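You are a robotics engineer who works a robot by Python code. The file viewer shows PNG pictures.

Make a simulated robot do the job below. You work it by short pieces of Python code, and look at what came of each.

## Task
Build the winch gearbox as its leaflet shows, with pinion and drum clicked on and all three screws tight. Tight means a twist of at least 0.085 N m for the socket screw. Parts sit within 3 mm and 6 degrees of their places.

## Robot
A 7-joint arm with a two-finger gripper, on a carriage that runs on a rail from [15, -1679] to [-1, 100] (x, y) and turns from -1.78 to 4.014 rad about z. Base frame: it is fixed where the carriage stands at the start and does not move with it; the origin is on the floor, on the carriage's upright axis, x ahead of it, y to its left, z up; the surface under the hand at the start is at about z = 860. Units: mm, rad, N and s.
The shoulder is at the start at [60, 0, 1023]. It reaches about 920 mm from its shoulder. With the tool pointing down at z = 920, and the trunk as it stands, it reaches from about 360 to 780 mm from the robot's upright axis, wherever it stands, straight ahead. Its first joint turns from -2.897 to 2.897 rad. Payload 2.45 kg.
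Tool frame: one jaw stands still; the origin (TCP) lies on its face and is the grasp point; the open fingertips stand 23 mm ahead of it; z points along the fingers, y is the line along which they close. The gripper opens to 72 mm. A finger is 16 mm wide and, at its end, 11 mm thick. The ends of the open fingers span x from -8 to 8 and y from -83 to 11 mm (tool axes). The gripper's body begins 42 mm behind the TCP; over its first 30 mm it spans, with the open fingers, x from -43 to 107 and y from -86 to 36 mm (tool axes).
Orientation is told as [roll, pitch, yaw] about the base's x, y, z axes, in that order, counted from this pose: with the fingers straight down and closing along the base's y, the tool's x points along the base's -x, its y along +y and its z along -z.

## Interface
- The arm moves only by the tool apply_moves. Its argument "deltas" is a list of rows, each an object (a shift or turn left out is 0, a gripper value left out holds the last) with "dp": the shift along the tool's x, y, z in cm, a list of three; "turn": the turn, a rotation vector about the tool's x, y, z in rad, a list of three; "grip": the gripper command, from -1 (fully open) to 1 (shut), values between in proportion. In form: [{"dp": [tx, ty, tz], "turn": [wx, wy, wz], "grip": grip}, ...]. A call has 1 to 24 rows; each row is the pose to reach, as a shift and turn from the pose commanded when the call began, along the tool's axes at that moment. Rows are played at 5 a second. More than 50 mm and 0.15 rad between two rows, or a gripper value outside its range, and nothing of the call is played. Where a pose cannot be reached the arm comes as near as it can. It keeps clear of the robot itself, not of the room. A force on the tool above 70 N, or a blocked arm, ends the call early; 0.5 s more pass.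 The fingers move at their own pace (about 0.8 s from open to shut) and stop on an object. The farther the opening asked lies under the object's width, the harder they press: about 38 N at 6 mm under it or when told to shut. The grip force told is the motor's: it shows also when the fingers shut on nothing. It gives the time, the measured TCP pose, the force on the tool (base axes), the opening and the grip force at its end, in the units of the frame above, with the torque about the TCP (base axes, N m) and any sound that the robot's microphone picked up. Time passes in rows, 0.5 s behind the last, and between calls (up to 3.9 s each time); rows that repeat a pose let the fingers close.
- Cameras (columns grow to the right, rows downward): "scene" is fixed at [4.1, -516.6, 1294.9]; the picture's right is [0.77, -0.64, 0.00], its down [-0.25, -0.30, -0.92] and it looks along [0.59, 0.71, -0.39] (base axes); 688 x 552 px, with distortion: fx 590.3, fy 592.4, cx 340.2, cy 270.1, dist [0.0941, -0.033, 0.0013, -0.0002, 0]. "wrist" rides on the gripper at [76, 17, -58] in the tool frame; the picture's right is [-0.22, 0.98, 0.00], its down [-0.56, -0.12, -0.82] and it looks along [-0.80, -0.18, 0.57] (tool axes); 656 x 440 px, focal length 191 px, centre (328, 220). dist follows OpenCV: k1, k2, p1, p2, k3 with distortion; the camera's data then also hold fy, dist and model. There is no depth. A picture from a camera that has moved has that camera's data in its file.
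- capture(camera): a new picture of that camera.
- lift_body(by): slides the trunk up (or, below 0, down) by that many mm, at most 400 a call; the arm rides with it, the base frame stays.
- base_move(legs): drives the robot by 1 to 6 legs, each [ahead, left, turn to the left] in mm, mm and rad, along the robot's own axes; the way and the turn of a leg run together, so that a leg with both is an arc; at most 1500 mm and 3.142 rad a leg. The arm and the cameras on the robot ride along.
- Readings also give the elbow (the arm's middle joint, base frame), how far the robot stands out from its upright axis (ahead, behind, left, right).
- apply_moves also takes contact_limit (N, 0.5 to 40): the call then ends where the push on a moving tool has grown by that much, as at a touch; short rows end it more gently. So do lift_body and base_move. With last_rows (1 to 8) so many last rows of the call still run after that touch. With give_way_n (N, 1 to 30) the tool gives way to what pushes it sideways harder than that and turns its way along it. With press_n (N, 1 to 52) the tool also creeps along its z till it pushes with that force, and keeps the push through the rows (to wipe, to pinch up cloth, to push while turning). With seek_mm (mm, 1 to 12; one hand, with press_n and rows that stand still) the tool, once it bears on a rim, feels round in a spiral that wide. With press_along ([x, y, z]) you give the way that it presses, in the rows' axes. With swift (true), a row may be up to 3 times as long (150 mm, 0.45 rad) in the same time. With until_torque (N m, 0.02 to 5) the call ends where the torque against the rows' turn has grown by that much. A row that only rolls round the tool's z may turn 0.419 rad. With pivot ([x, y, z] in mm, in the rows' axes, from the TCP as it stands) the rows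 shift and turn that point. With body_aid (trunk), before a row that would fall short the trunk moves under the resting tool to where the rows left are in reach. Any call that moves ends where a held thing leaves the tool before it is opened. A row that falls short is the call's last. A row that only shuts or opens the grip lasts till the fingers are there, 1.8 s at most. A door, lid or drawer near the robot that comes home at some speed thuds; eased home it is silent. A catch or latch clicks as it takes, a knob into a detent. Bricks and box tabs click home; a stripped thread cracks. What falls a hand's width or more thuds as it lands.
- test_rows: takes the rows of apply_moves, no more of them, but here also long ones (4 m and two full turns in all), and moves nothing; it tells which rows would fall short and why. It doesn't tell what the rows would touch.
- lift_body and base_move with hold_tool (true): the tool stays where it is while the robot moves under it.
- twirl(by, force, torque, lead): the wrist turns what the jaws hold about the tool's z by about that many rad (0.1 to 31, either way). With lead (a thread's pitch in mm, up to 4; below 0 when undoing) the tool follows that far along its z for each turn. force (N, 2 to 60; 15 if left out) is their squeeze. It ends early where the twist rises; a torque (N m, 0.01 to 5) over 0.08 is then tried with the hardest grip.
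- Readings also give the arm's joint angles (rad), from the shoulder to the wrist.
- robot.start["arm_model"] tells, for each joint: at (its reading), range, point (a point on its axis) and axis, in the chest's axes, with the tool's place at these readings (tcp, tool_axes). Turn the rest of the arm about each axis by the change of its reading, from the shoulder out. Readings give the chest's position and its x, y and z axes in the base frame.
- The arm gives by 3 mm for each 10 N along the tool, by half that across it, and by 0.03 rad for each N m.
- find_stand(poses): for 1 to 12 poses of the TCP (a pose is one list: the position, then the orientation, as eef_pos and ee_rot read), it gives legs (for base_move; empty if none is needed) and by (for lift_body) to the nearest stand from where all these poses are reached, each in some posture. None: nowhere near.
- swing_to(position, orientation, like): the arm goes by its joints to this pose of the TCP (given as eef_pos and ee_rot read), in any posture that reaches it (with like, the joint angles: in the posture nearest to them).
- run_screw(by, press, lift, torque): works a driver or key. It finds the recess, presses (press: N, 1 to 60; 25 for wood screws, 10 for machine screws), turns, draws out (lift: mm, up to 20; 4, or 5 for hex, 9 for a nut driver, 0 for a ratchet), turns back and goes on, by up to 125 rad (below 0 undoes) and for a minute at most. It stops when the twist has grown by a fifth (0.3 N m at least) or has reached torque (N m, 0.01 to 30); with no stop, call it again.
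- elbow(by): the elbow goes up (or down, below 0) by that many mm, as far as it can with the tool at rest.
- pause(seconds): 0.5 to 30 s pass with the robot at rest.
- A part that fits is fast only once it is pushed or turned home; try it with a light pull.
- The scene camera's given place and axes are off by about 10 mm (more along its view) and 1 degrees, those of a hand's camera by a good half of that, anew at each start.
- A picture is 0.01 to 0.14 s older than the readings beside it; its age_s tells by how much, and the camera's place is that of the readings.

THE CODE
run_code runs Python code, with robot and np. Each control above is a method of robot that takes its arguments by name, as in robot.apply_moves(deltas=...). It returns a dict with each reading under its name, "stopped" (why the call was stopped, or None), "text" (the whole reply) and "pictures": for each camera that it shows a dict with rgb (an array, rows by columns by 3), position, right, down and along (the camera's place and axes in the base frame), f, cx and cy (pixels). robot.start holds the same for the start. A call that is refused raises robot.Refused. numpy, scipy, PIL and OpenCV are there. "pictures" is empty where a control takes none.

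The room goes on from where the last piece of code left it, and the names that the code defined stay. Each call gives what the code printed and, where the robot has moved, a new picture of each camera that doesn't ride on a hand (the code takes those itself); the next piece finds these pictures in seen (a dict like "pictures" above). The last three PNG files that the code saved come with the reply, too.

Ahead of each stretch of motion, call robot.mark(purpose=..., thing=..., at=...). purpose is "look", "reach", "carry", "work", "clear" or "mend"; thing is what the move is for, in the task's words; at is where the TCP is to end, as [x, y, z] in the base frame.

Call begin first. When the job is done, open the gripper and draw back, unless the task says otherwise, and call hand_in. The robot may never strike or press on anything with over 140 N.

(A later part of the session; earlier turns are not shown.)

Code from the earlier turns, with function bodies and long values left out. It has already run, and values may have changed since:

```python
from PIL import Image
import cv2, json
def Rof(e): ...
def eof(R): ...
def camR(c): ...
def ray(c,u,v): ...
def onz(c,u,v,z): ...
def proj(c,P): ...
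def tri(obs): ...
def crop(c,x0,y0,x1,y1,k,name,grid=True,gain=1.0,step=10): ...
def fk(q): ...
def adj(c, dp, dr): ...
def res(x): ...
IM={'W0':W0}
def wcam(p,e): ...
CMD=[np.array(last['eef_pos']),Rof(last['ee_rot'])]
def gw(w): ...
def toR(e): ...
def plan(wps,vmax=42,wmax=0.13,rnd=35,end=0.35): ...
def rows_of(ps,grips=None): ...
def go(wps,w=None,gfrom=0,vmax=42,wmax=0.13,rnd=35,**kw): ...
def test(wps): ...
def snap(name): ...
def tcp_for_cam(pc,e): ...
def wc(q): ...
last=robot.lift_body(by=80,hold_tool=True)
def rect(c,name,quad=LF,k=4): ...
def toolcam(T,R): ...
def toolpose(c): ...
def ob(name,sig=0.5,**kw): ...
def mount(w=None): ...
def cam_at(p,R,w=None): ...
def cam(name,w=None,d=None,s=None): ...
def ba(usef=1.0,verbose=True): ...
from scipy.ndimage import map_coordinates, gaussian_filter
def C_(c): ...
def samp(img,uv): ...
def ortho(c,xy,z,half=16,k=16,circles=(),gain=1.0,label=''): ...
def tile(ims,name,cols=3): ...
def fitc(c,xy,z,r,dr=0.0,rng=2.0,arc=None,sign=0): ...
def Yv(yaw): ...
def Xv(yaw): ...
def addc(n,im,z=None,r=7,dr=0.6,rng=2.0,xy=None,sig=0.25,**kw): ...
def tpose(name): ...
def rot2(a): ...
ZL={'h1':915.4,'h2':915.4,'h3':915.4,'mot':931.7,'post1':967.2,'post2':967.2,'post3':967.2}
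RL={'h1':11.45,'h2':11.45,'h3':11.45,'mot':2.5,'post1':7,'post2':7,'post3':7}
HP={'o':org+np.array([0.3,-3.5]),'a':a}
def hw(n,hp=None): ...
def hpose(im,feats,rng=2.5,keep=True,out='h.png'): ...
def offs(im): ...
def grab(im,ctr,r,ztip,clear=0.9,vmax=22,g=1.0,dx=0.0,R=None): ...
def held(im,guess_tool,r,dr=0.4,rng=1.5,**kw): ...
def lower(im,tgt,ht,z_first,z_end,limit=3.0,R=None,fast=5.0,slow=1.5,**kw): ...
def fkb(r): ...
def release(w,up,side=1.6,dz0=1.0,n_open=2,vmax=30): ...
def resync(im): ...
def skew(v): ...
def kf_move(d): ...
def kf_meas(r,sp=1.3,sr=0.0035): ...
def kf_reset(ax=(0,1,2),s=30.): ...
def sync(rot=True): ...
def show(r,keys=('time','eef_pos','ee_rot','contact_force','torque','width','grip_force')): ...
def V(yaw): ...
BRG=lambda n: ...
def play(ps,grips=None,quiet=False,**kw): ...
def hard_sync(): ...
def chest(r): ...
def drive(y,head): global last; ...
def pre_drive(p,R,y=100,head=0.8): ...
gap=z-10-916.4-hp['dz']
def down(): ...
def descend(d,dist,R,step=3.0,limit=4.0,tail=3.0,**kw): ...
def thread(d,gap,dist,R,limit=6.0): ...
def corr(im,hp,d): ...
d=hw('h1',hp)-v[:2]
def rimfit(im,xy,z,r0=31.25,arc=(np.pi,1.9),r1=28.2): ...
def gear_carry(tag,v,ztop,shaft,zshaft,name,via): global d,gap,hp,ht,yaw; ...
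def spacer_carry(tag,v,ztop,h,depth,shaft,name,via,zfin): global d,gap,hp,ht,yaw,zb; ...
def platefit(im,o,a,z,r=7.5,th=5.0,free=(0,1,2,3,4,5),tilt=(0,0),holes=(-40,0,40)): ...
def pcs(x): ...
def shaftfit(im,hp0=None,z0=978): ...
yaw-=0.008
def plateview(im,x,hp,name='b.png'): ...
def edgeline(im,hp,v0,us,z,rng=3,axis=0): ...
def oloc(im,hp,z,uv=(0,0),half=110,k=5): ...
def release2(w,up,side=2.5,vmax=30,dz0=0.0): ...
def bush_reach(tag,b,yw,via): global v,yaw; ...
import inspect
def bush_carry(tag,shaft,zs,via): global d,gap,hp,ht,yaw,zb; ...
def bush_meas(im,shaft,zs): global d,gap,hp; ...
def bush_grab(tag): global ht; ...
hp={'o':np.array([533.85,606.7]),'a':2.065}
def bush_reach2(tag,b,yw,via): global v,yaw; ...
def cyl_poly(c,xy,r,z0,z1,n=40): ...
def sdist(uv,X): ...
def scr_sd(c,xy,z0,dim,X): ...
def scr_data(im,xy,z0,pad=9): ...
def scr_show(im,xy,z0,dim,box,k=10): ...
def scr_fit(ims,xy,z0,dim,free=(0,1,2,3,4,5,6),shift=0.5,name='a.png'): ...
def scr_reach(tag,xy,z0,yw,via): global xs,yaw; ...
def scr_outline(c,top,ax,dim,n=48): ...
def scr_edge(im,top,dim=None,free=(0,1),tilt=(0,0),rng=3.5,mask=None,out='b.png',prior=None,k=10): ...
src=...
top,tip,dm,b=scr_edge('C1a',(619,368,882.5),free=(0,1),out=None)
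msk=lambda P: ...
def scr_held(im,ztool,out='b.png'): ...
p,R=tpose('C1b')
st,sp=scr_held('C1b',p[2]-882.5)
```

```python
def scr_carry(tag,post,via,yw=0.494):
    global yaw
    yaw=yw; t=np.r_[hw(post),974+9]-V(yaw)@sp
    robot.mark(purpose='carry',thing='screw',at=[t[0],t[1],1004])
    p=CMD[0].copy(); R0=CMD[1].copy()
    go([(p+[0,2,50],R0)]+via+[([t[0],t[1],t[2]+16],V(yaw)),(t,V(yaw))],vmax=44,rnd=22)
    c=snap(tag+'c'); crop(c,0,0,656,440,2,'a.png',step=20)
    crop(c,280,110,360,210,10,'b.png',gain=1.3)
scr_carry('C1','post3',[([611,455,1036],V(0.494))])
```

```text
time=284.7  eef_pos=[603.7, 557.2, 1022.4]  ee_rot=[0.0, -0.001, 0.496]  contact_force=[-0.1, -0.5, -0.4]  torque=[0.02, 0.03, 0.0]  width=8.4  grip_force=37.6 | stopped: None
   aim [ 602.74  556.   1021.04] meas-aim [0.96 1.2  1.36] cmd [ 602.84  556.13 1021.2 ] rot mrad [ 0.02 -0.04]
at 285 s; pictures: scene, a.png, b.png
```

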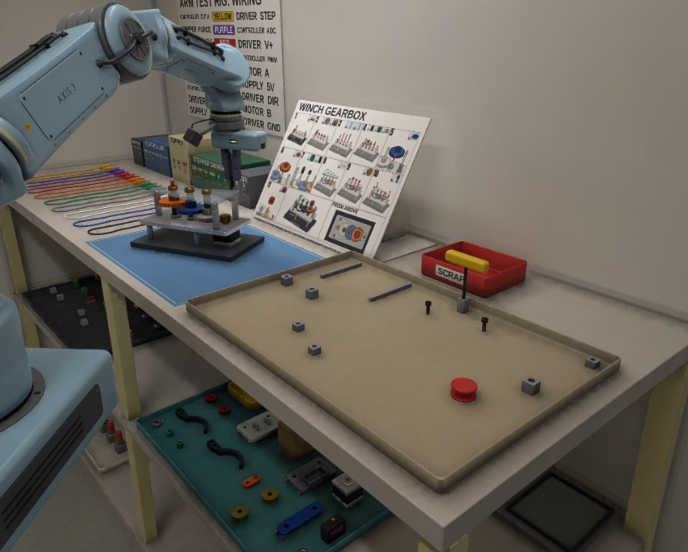

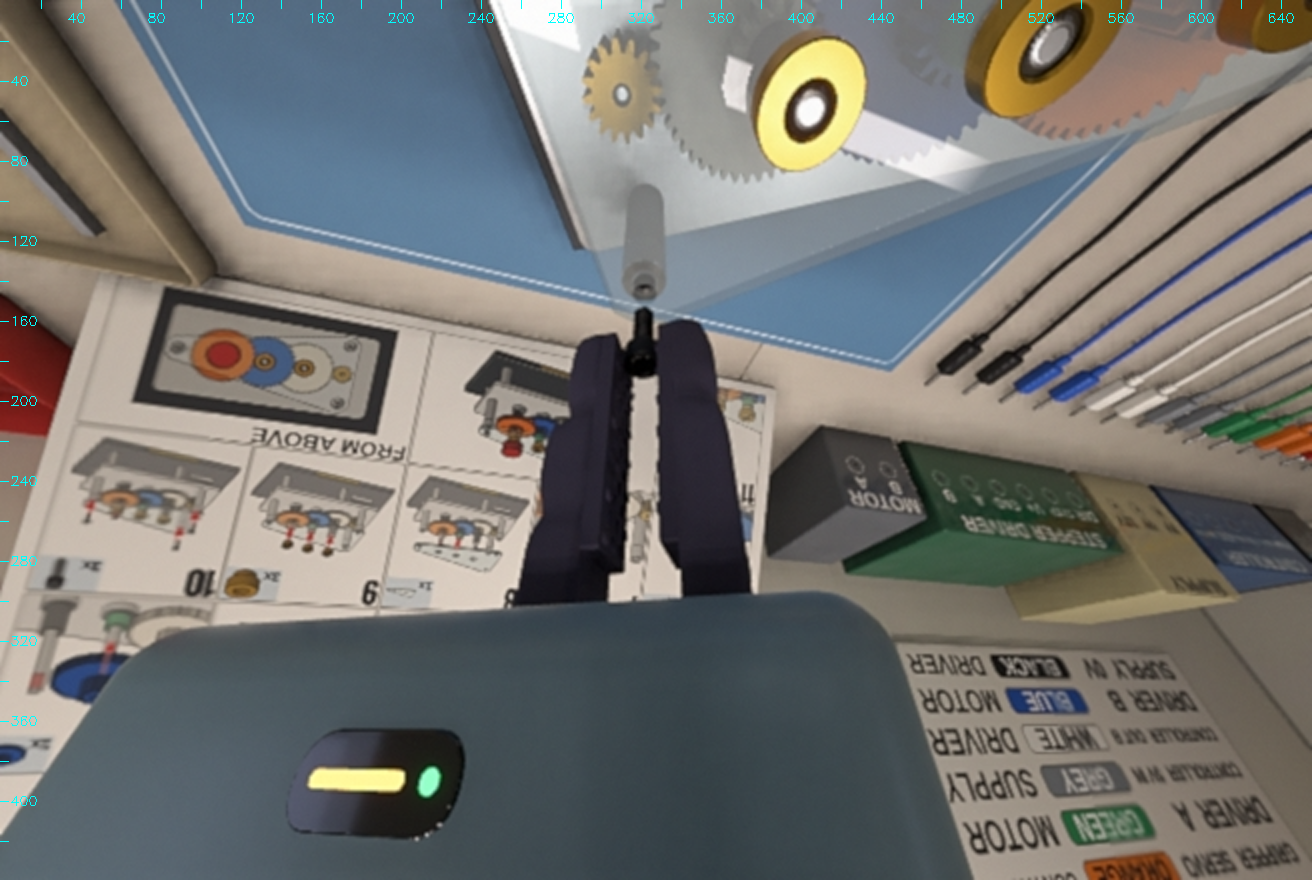

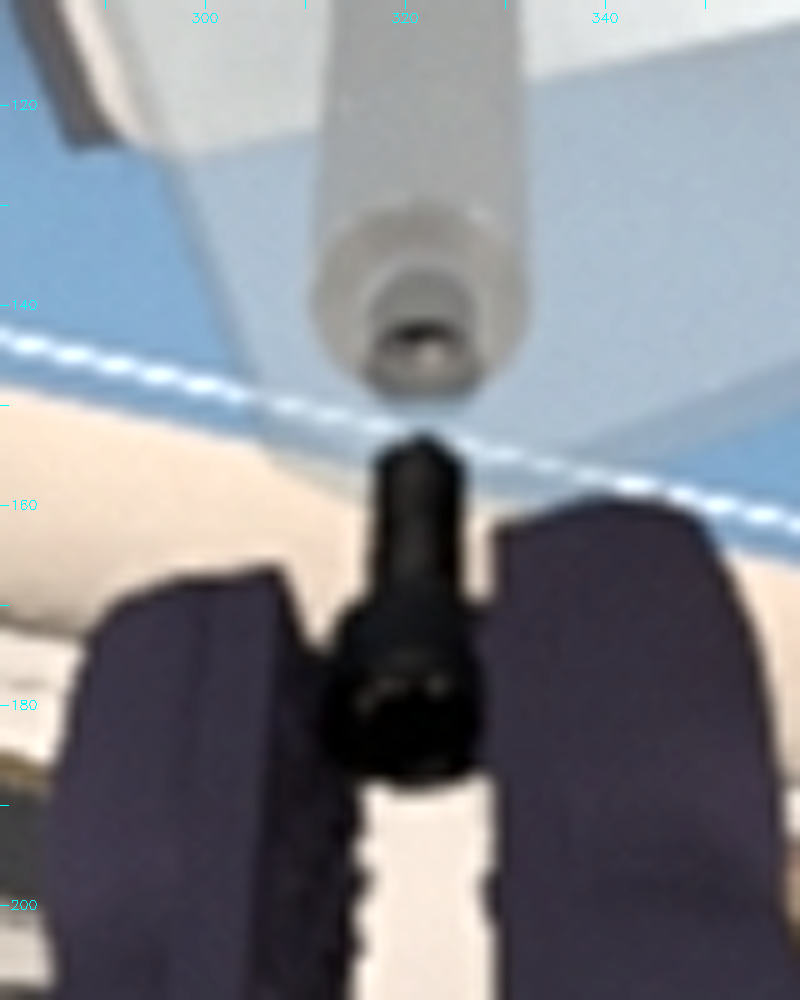

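```python
print(ZL,RL)
def scr_meas(im,post,extra=('h1','h2')):
    global hp,d,gap,st2,sp2
    st2,sp2=scr_held(im,st[2],out=None); p,R=tpose(im); tip=p+R@sp2
    hp=hpose(im,[(post,968.3,RL[post],{})]+[(n,981.3,9.8,{'arc':(0,2.0)}) for n in extra],keep=False,rng=2.5,out=None)
    dz=hp['dz']; q=hw(post,hp)
    v1=fitc(im,q,968.3+dz,RL[post],rng=1.5); v2=fitc(im,q,973.5+dz,3.5,dr=0.4,rng=1.2); v3=fitc(im,q,968.4+dz,3.5,dr=0.4,rng=1.2)
    print('post',v1,'cover top',v2,'cover bottom',v3,'tip',tip)
    d=(v1[:2]+v2[:2])/2-tip[:2]; gap=tip[2]-973.5-dz; print('d',d,'gap',gap,'offs',offs(im))
    tile([ortho(im,q,968.3+dz,14,20,[v1,v3,(*v2,973.5+dz)],gain=1.2)]+[ortho(im,hw(n,hp),981.3+dz,14,20,[(*hw(n,hp),10),(*hw(n,hp),4.2)]) for n in extra],'b.png')
scr_meas('C1c','post3')
```

```text
{'h1': 916.4, 'h2': 916.4, 'h3': 916.4, 'mot': 932.6, 'post1': 968.1, 'post2': 968.1, 'post3': 968.1} {'h1': 11.45, 'h2': 11.45, 'h3': 11.45, 'mot': 2.5, 'post1': 7, 'post2': 7, 'post3': 7}
C1c top [ 605.1   552.75 1005.4 ] tip [605.37 552.83 984.  ] dim [ 2.95 15.4   4.85  6.  ] rms 0.16 50
tool: top [ 0.49 -4.46 16.64] tip [ 0.21 -4.52 38.04]
housing [534.41 607.95] a 2.0622 dz 0.76 change [0.51 0.9 ] -0.0018 res [ 0.06  0.01 -0.22  0.2   0.16 -0.21]
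post [604.8  552.62   7.  ] cover top [605.58 553.04   3.55] cover bottom [604.63 552.72   2.73] tip [605.37 552.83 984.  ]
d [-0.18 -0.01] gap 9.740896752745902 offs [0.57 0.76 0.84]
at 285 s; pictures: b.png
```

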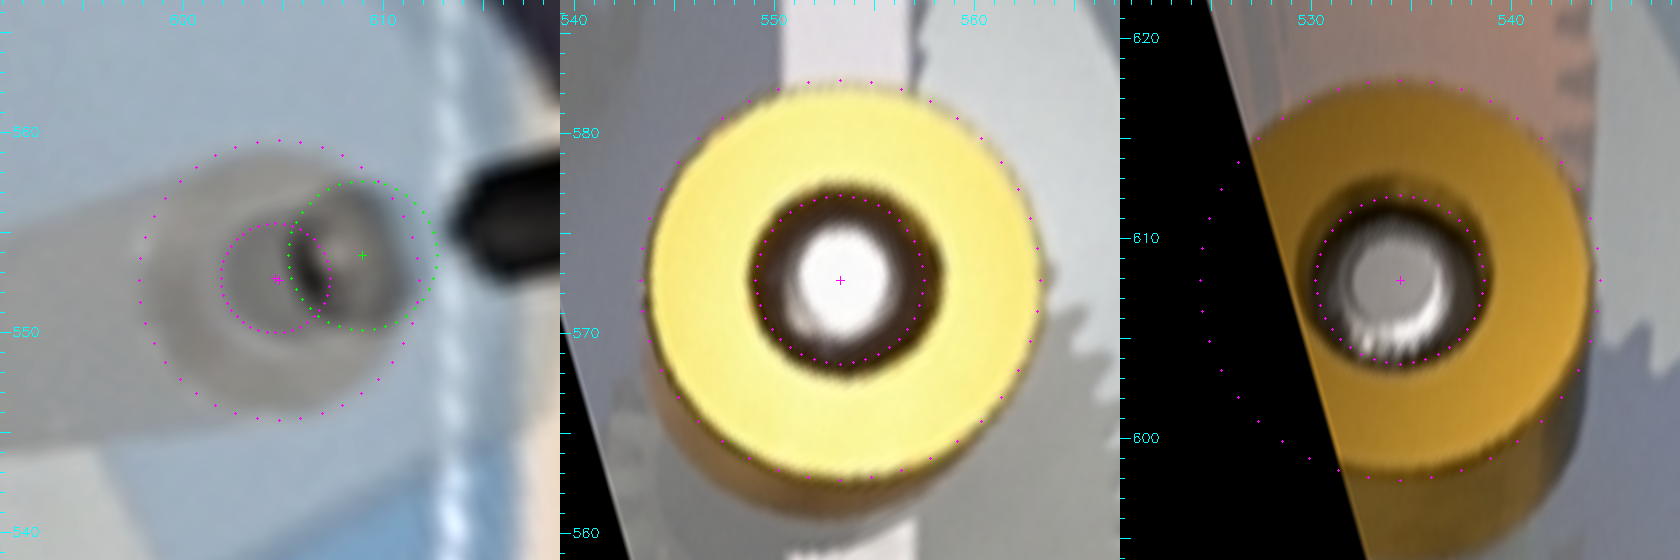

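```python
def scr_down(c,dist,limit=4.0):
    p=CMD[0].copy(); zs=[0.8,4,7]+list(np.arange(9.5,dist,2.0))+[dist]
    return play([(p+[c[0],c[1],-z],V(yaw)) for z in zs],contact_limit=limit)
z_h=last['eef_pos'][2]
scr_down((-0.25,-0.15),23.0)
snap('C1d'); p,R=tpose('C1d'); print('tip z',(p+R@sp2)[2])
crop(IM['C1d'],280,110,360,210,10,'b.png',gain=1.3)
```

```text
time=287.4  eef_pos=[601.6, 555.7, 1000.5]  ee_rot=[0.0, -0.001, 0.496]  contact_force=[0.7, -0.6, -0.1]  torque=[0.04, 0.07, -0.02]  width=8.4  grip_force=38.3 | stopped: stopped in row 11: the force on the tool changed by as much as was asked; the commanded pose now lies on the row's line, as far along as the tool got
   aim [ 602.59  555.98 1000.5 ] meas-aim [-0.99 -0.28 -0.  ] cmd [ 602.35  555.92 1000.5 ] rot mrad [-0.   -0.03]
tip z 962.7138608320565
at 287 s; pictures: scene, b.png
```

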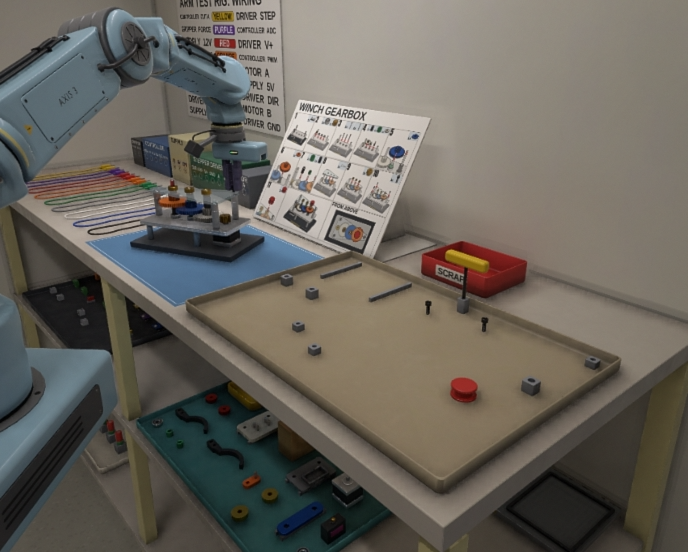

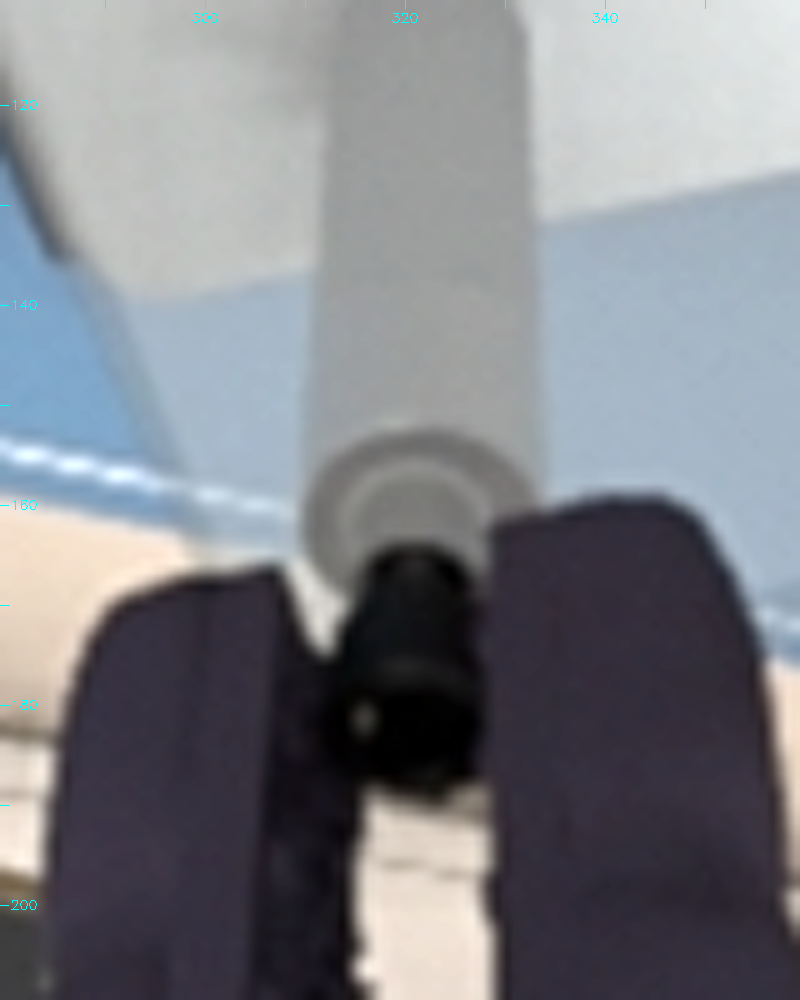

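```python
robot.mark(purpose='work',thing='screw',at=[CMD[0][0],CMD[0][1],CMD[0][2]-2])
last=robot.twirl(by=12.6,force=15,lead=1.0); print(last['text']); hard_sync()
snap('C1e'); crop(IM['C1e'],0,0,656,440,2,'a.png',step=20); crop(IM['C1e'],270,110,360,210,10,'b.png',gain=1.3)
```

```text
time: 323.0
eef_pos: [606.9, 547.6, 1003.2]
ee_rot: [0.005, -0.002, -2.987]
contact_force: [-0.2, -1.0, 0.1]
torque: [0.03, 0.04, -0.03]
width: 7.8
grip_force: 37.6
joint angles: [-0.106, 1.225, -0.922, 0.817, 0.361, 1.662, 2.765]
elbow: [305.1, 430.4, 1216.1]
trunk travel left (down, up): [-585.0, 5.0]
robot x, y, heading: [-0.5, 96.1, 0.807]
stands out: [821.0, 1506.0, 236.0, 1476.0]
chest position: [-0.2, 97.8, 1103.0]
chest axes: [[0.6927, 0.7212, 0.0001], [-0.7212, 0.6927, 0.0], [-0.0001, -0.0001, 1.0]]
fingers rolled: 4.294
strokes: 5
stopped: the arm has no room for the strokes
at 323 s; pictures: scene, a.png, b.png
```

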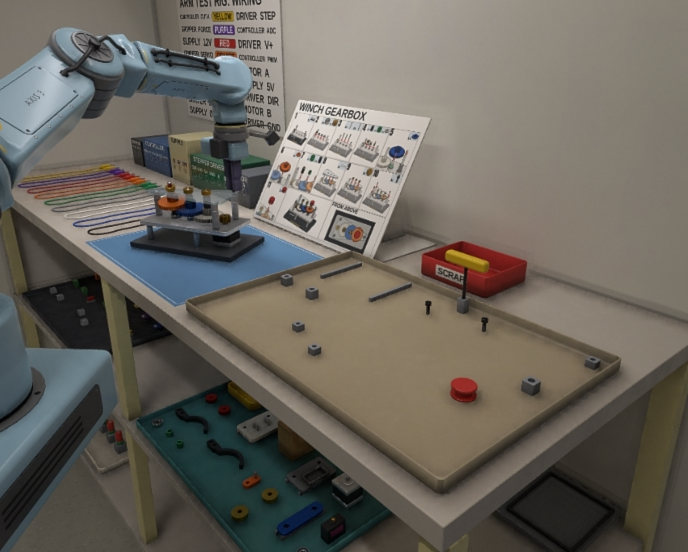

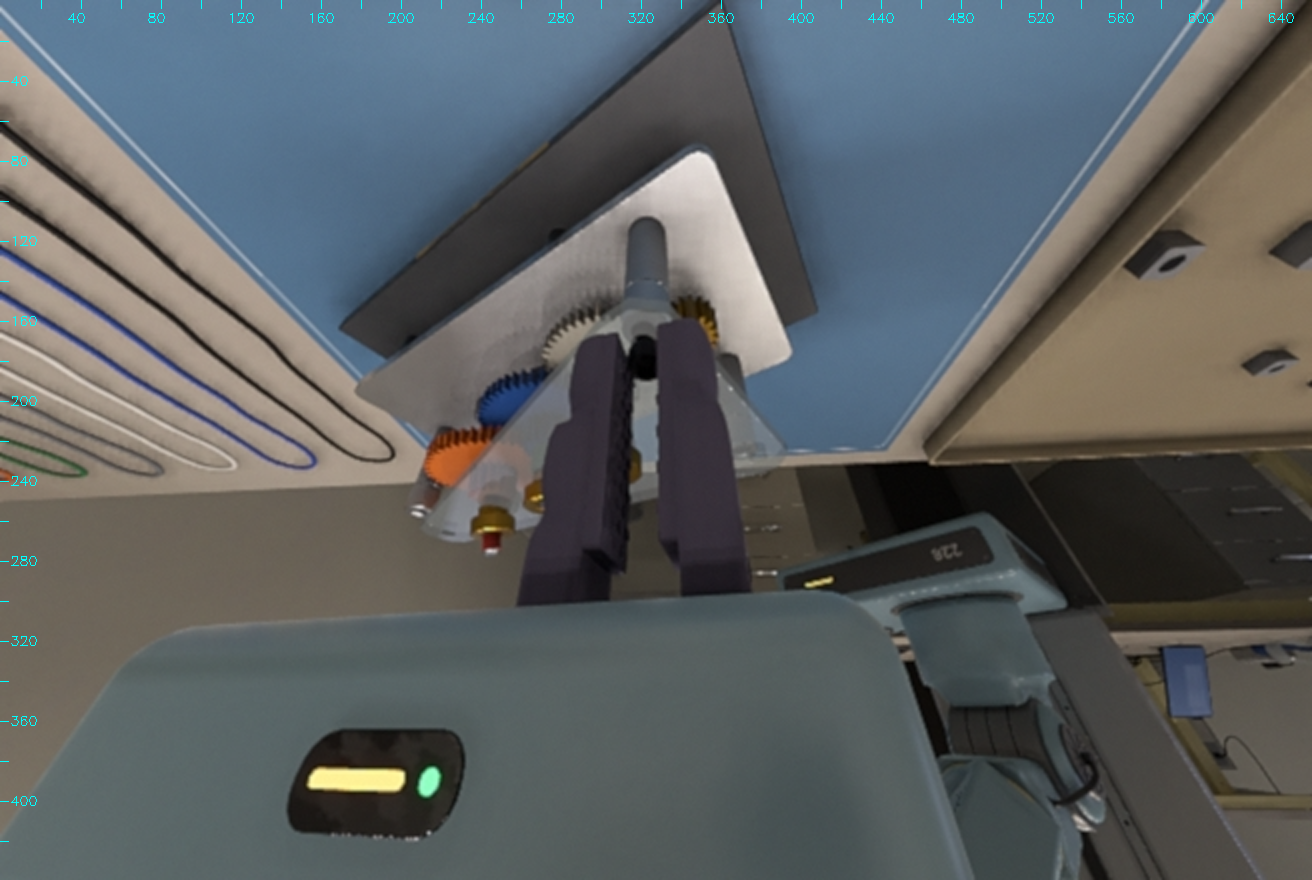

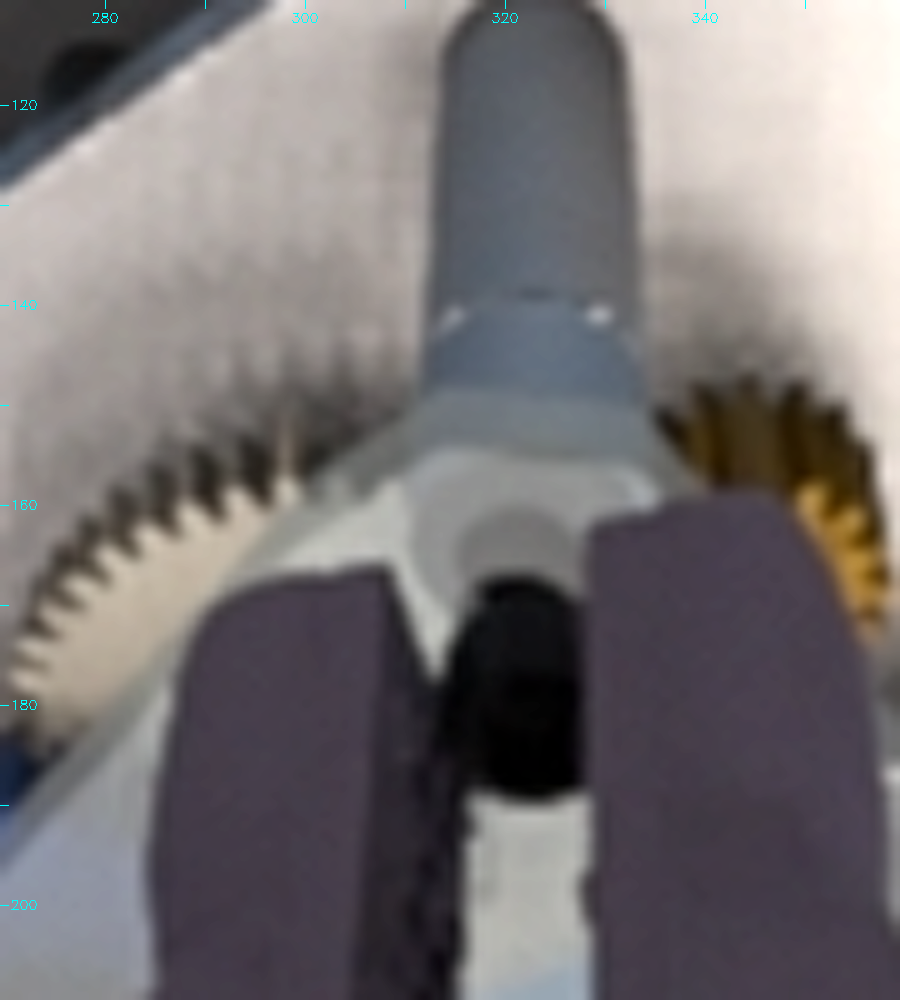

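```python
def headfit(im,post,z0=984):
    """post axis from its top and foot, then the head's height"""
    c=cam(im); q=hw(post)
    v1=fitc(im,q,968.8,7,rng=3,arc=(np.pi,1.7)); v0=fitc(im,q,917,7,rng=3,arc=(np.pi,1.4)); print('post top',v1,'foot',v0)
    img=gaussian_filter(c['rgb'].astype(float).mean(2),0.4); dv=v1[:2]-np.array(c['position'][:2]); a0=np.arctan2(dv[1],dv[0]); t=a0+np.linspace(-.7,.7,15); U=np.c_[np.cos(t),np.sin(t)]
    from scipy.ndimage import map_coordinates as mc
    zs=np.arange(976,992,0.1); f=lambda z:mc(img,proj(c,np.c_[v1[:2]+4.6*U,np.full(15,z)])[:,::-1].T,order=3).mean()
    g=np.array([f(z+.3)-f(z-.3) for z in zs]); print('head top',zs[g.argmax()],'TCP',tpose(im)[0]); 
    return ortho(im,v1,968.8,20,14,[v1,(*v1[:2],4.8,zs[g.argmax()]),(*v1[:2],3.6,974)],gain=1.5)
tile([headfit('C1d','post3'),headfit('C1e','post3')],'b.png')
p,R=tpose('C1e'); print(R.T@(np.r_[hw('post3'),984]-p))
crop(seen['scene'],130,110,300,260,6,'a.png')
```

```text
post top [603.98 551.79   7.  ] foot [603.61 551.48   7.  ]
head top 984.1000000000018 TCP [ 602.23  555.43 1000.75]
post top [603.34 554.59   7.  ] foot [603.26 551.13   7.  ]
head top 983.2000000000016 TCP [ 605.69  547.34 1001.98]
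[-0.53 -4.76 17.95]
at 323 s; pictures: b.png, a.png
```

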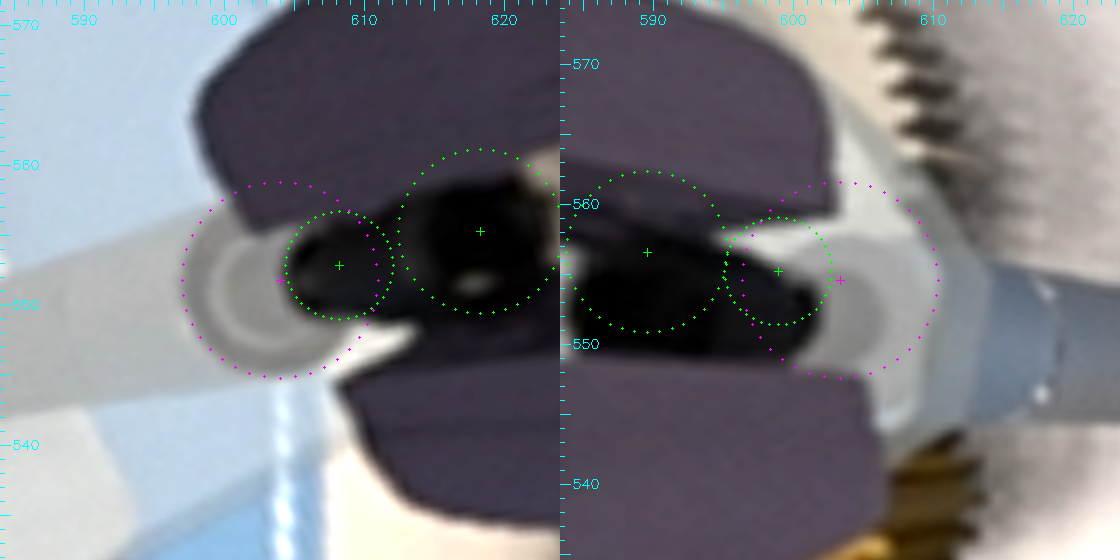

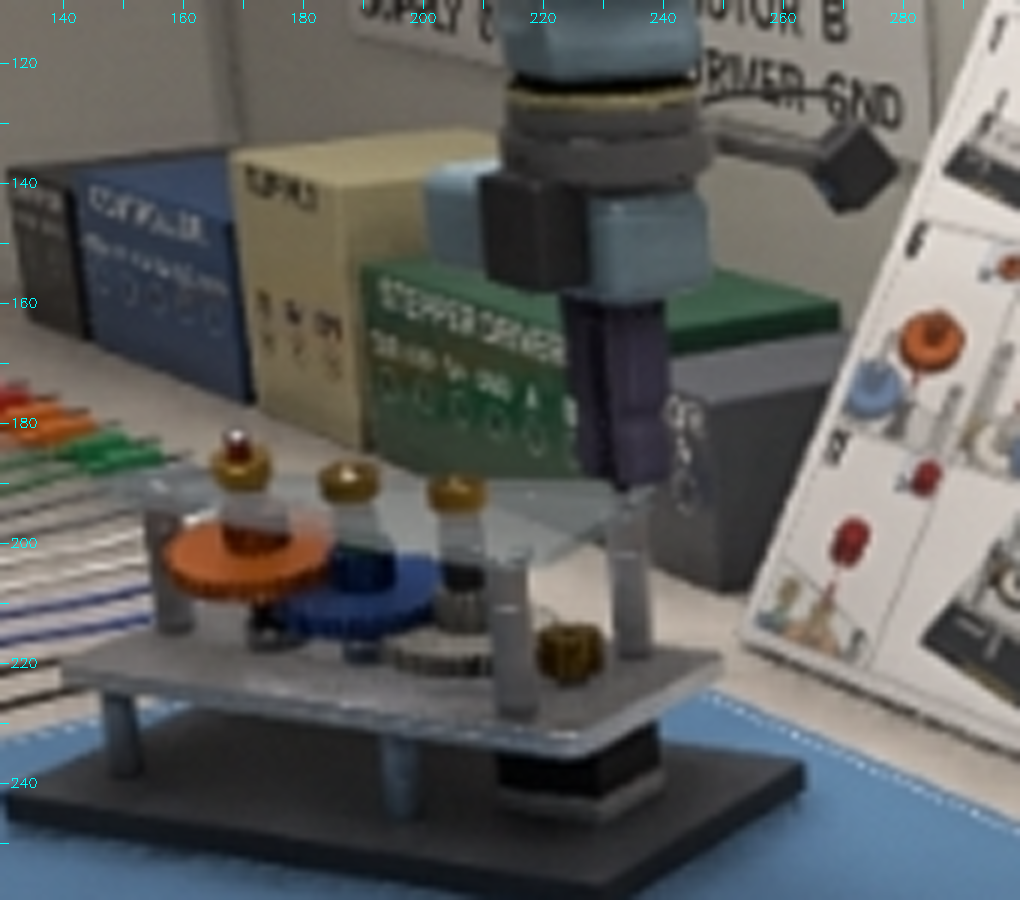

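```python
def overlay(im,box,k,hp=None,dz=0.5,heads=(),gain=1.3):
    c=C_(im); x0,y0,x1,y1=box; a=crop(c,x0,y0,x1,y1,k,None,gain=gain); hp=hp or HP
    t=np.linspace(0,2*np.pi,36,endpoint=False); U=np.c_[np.cos(t),np.sin(t)]
    L=[(n,7,968.3) for n in('post1','post2','post3')]+[(n,7,916.4) for n in('post1','post2','post3')]+[(n,3.6,973.5) for n in('post1','post2','post3')]+[(n,10,981.3) for n in('h1','h2','h3')]+[('h3',4,995.5)]+list(heads)
    for n,r,z in L:
        for p_ in proj(c,np.c_[hw(n,hp)+r*U,np.full(36,z+dz)]):
            if np.abs(p_).max()<3000: cv2.circle(a,tuple(((p_-[x0,y0]+.5)*k).astype(int)),1,(255,0,255),-1)
    return a
Image.fromarray(overlay('C1e',(190,90,420,290),6,heads=[('post3',4.8,983.5)])).save('a.png')
tile([overlay('C1d',(295,135,350,200),12,heads=[('post3',4.8,983.5)],gain=1.6),overlay('C1e',(295,135,350,200),12,heads=[('post3',4.8,983.5)],gain=1.6)],'b.png')
```

```text
at 323 s; pictures: a.png, b.png
```

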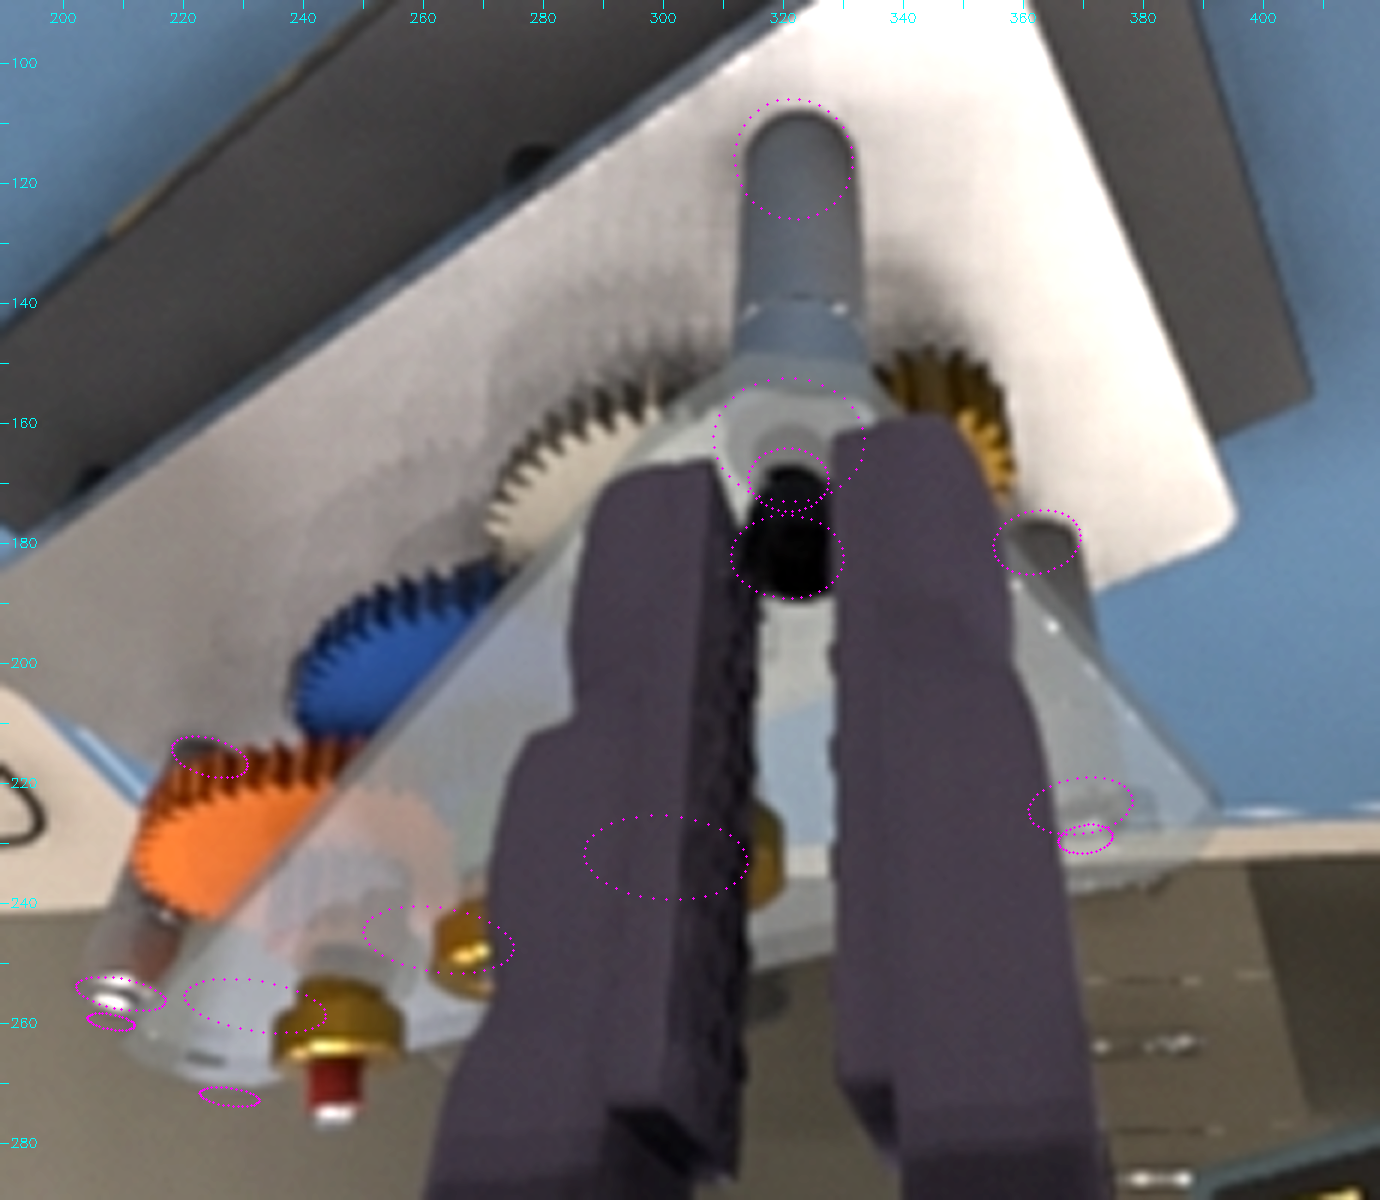

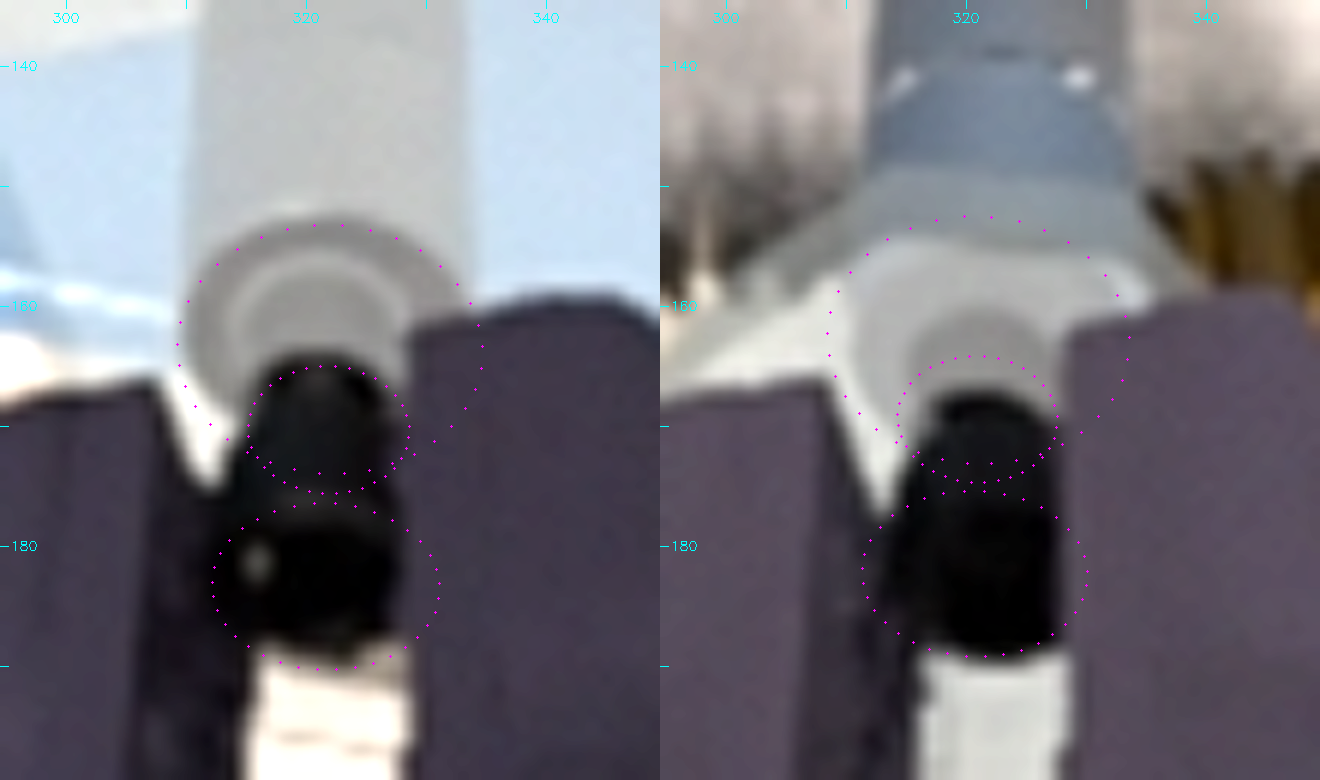

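```python
Sn=dict(cam('S')); 
rg=np.mean([robot.capture(camera='scene')['pictures']['scene']['rgb'].astype(float) for _ in range(6)],0); Sn['rgb']=rg.astype(np.uint8)
Image.fromarray(overlay(Sn,(135,165,255,255),11,gain=1.3)).save('a.png')
crop(Sn,135,165,255,255,11,'b.png',gain=1.3)
crop(IM['C1e'],190,190,330,290,9,'c.png',gain=1.3)
```

```text
at 323 s; pictures: a.png, b.png, c.png
```

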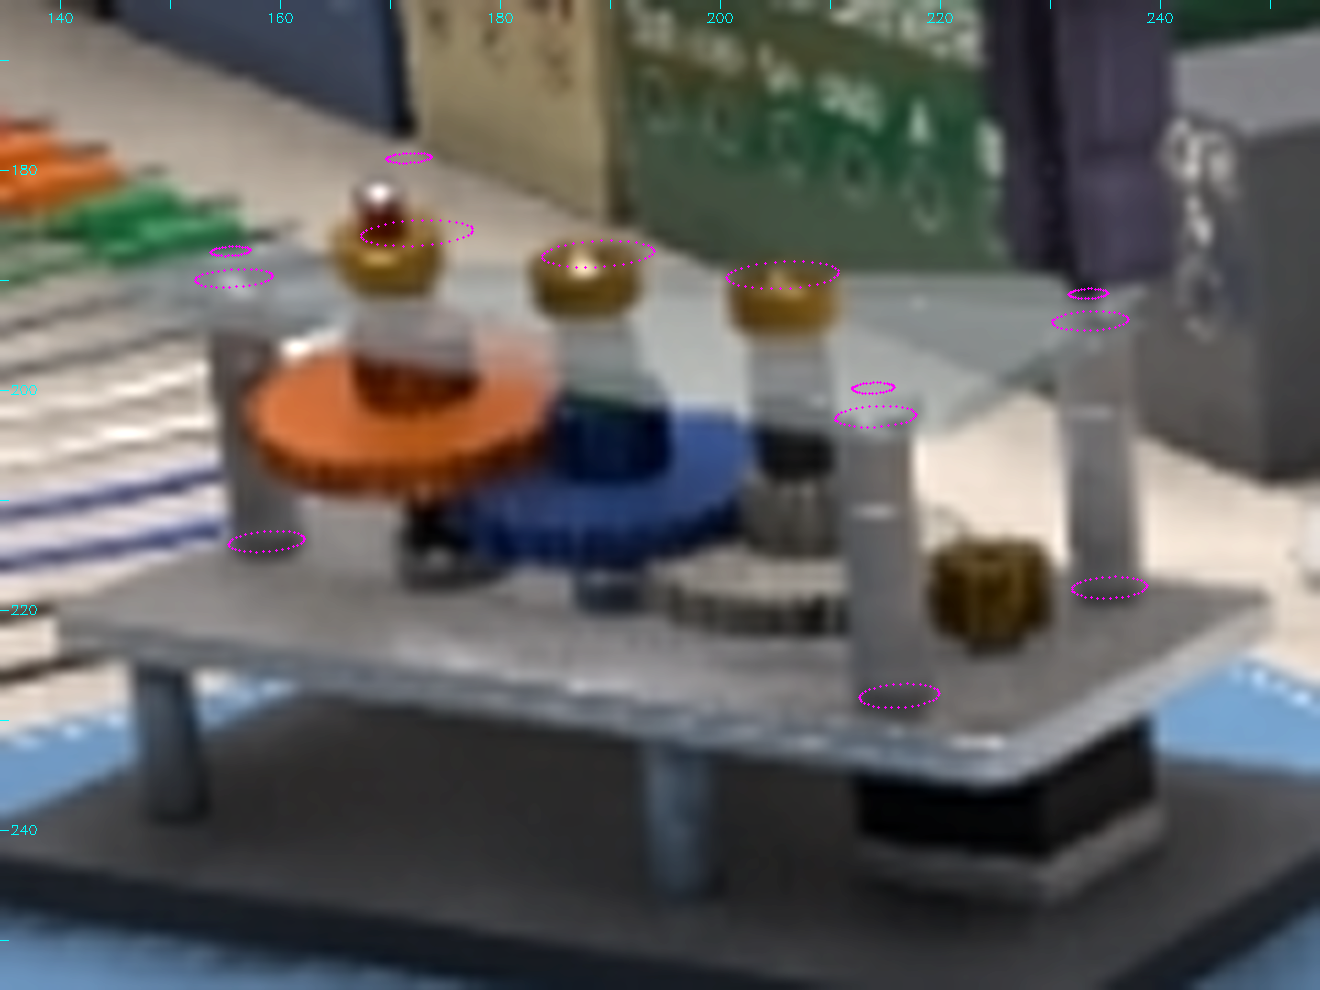

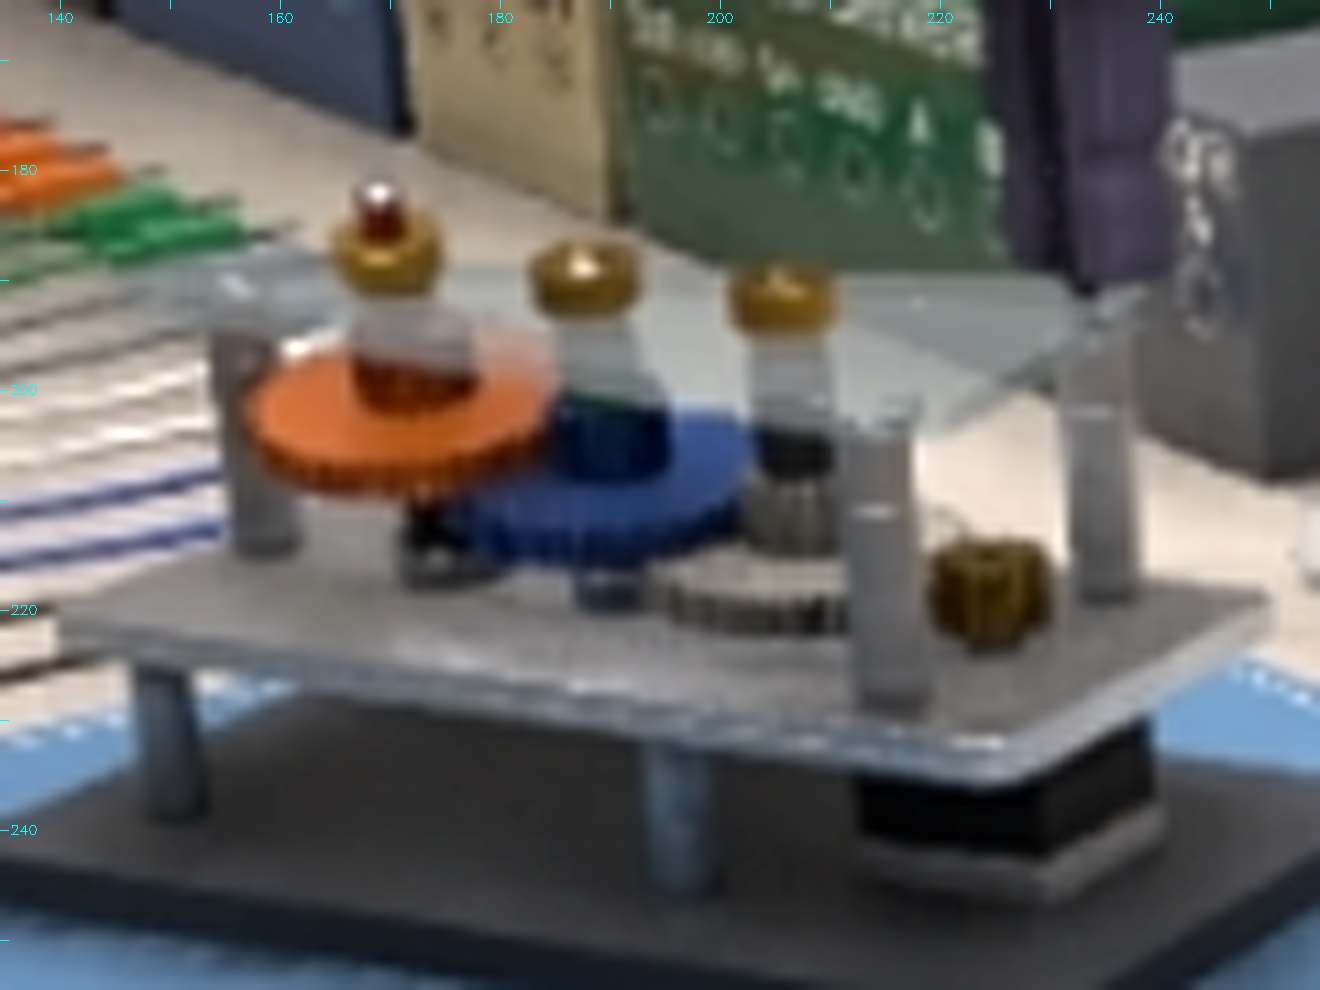

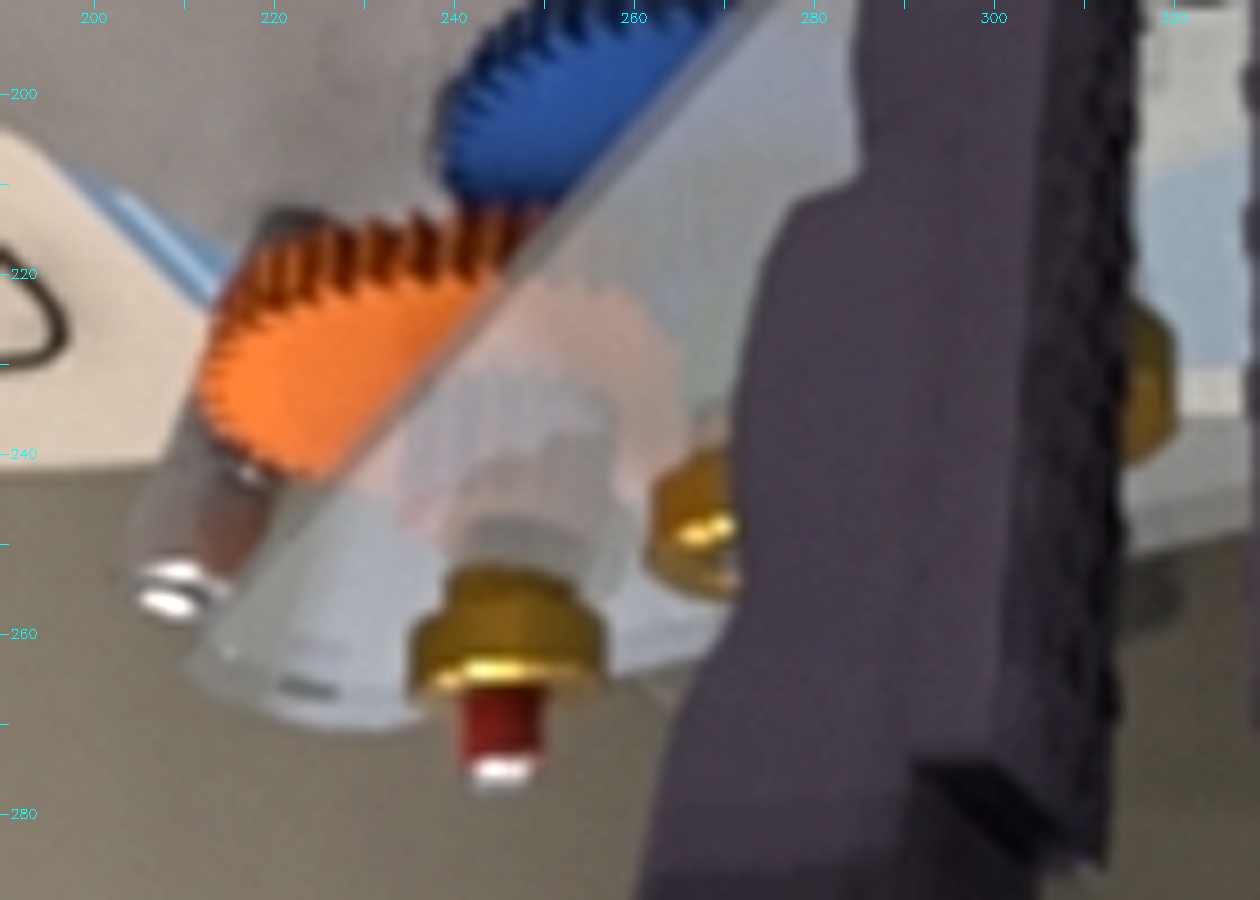

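```python
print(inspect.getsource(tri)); 
def loc(P,hp=None):
    hp=hp or HP; return np.r_[rot2(hp['a']).T@(np.array(P[:2])-hp['o']),P[2]]
cE=cam('C1e')
# local image offsets of both cameras from fixed posts
for n in ('post1','post2','post3'):
    print(n,'S',proj(Sn,np.array([[*hw(n),968.3],[*hw(n),916.4]])).ravel(),'W',proj(cE,np.array([[*hw(n),968.3],[*hw(n),916.4]])).ravel())
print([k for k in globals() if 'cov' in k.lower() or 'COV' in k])
tile([oloc('U3e',HP,973.5,half=110,k=4),oloc('Cg',HP,973.5,half=110,k=4),oloc('C1c',HP,973.5,half=110,k=4),oloc('C1e',HP,973.5,half=110,k=4)],'a.png',2)
```

```text
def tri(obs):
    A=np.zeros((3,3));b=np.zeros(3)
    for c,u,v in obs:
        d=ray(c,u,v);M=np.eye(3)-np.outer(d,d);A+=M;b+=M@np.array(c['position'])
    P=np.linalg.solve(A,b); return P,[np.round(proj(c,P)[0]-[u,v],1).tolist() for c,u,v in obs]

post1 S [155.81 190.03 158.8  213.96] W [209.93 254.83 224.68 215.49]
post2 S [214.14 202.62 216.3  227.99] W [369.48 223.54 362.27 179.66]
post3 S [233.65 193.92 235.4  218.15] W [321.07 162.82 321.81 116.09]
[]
at 323 s; pictures: a.png
```

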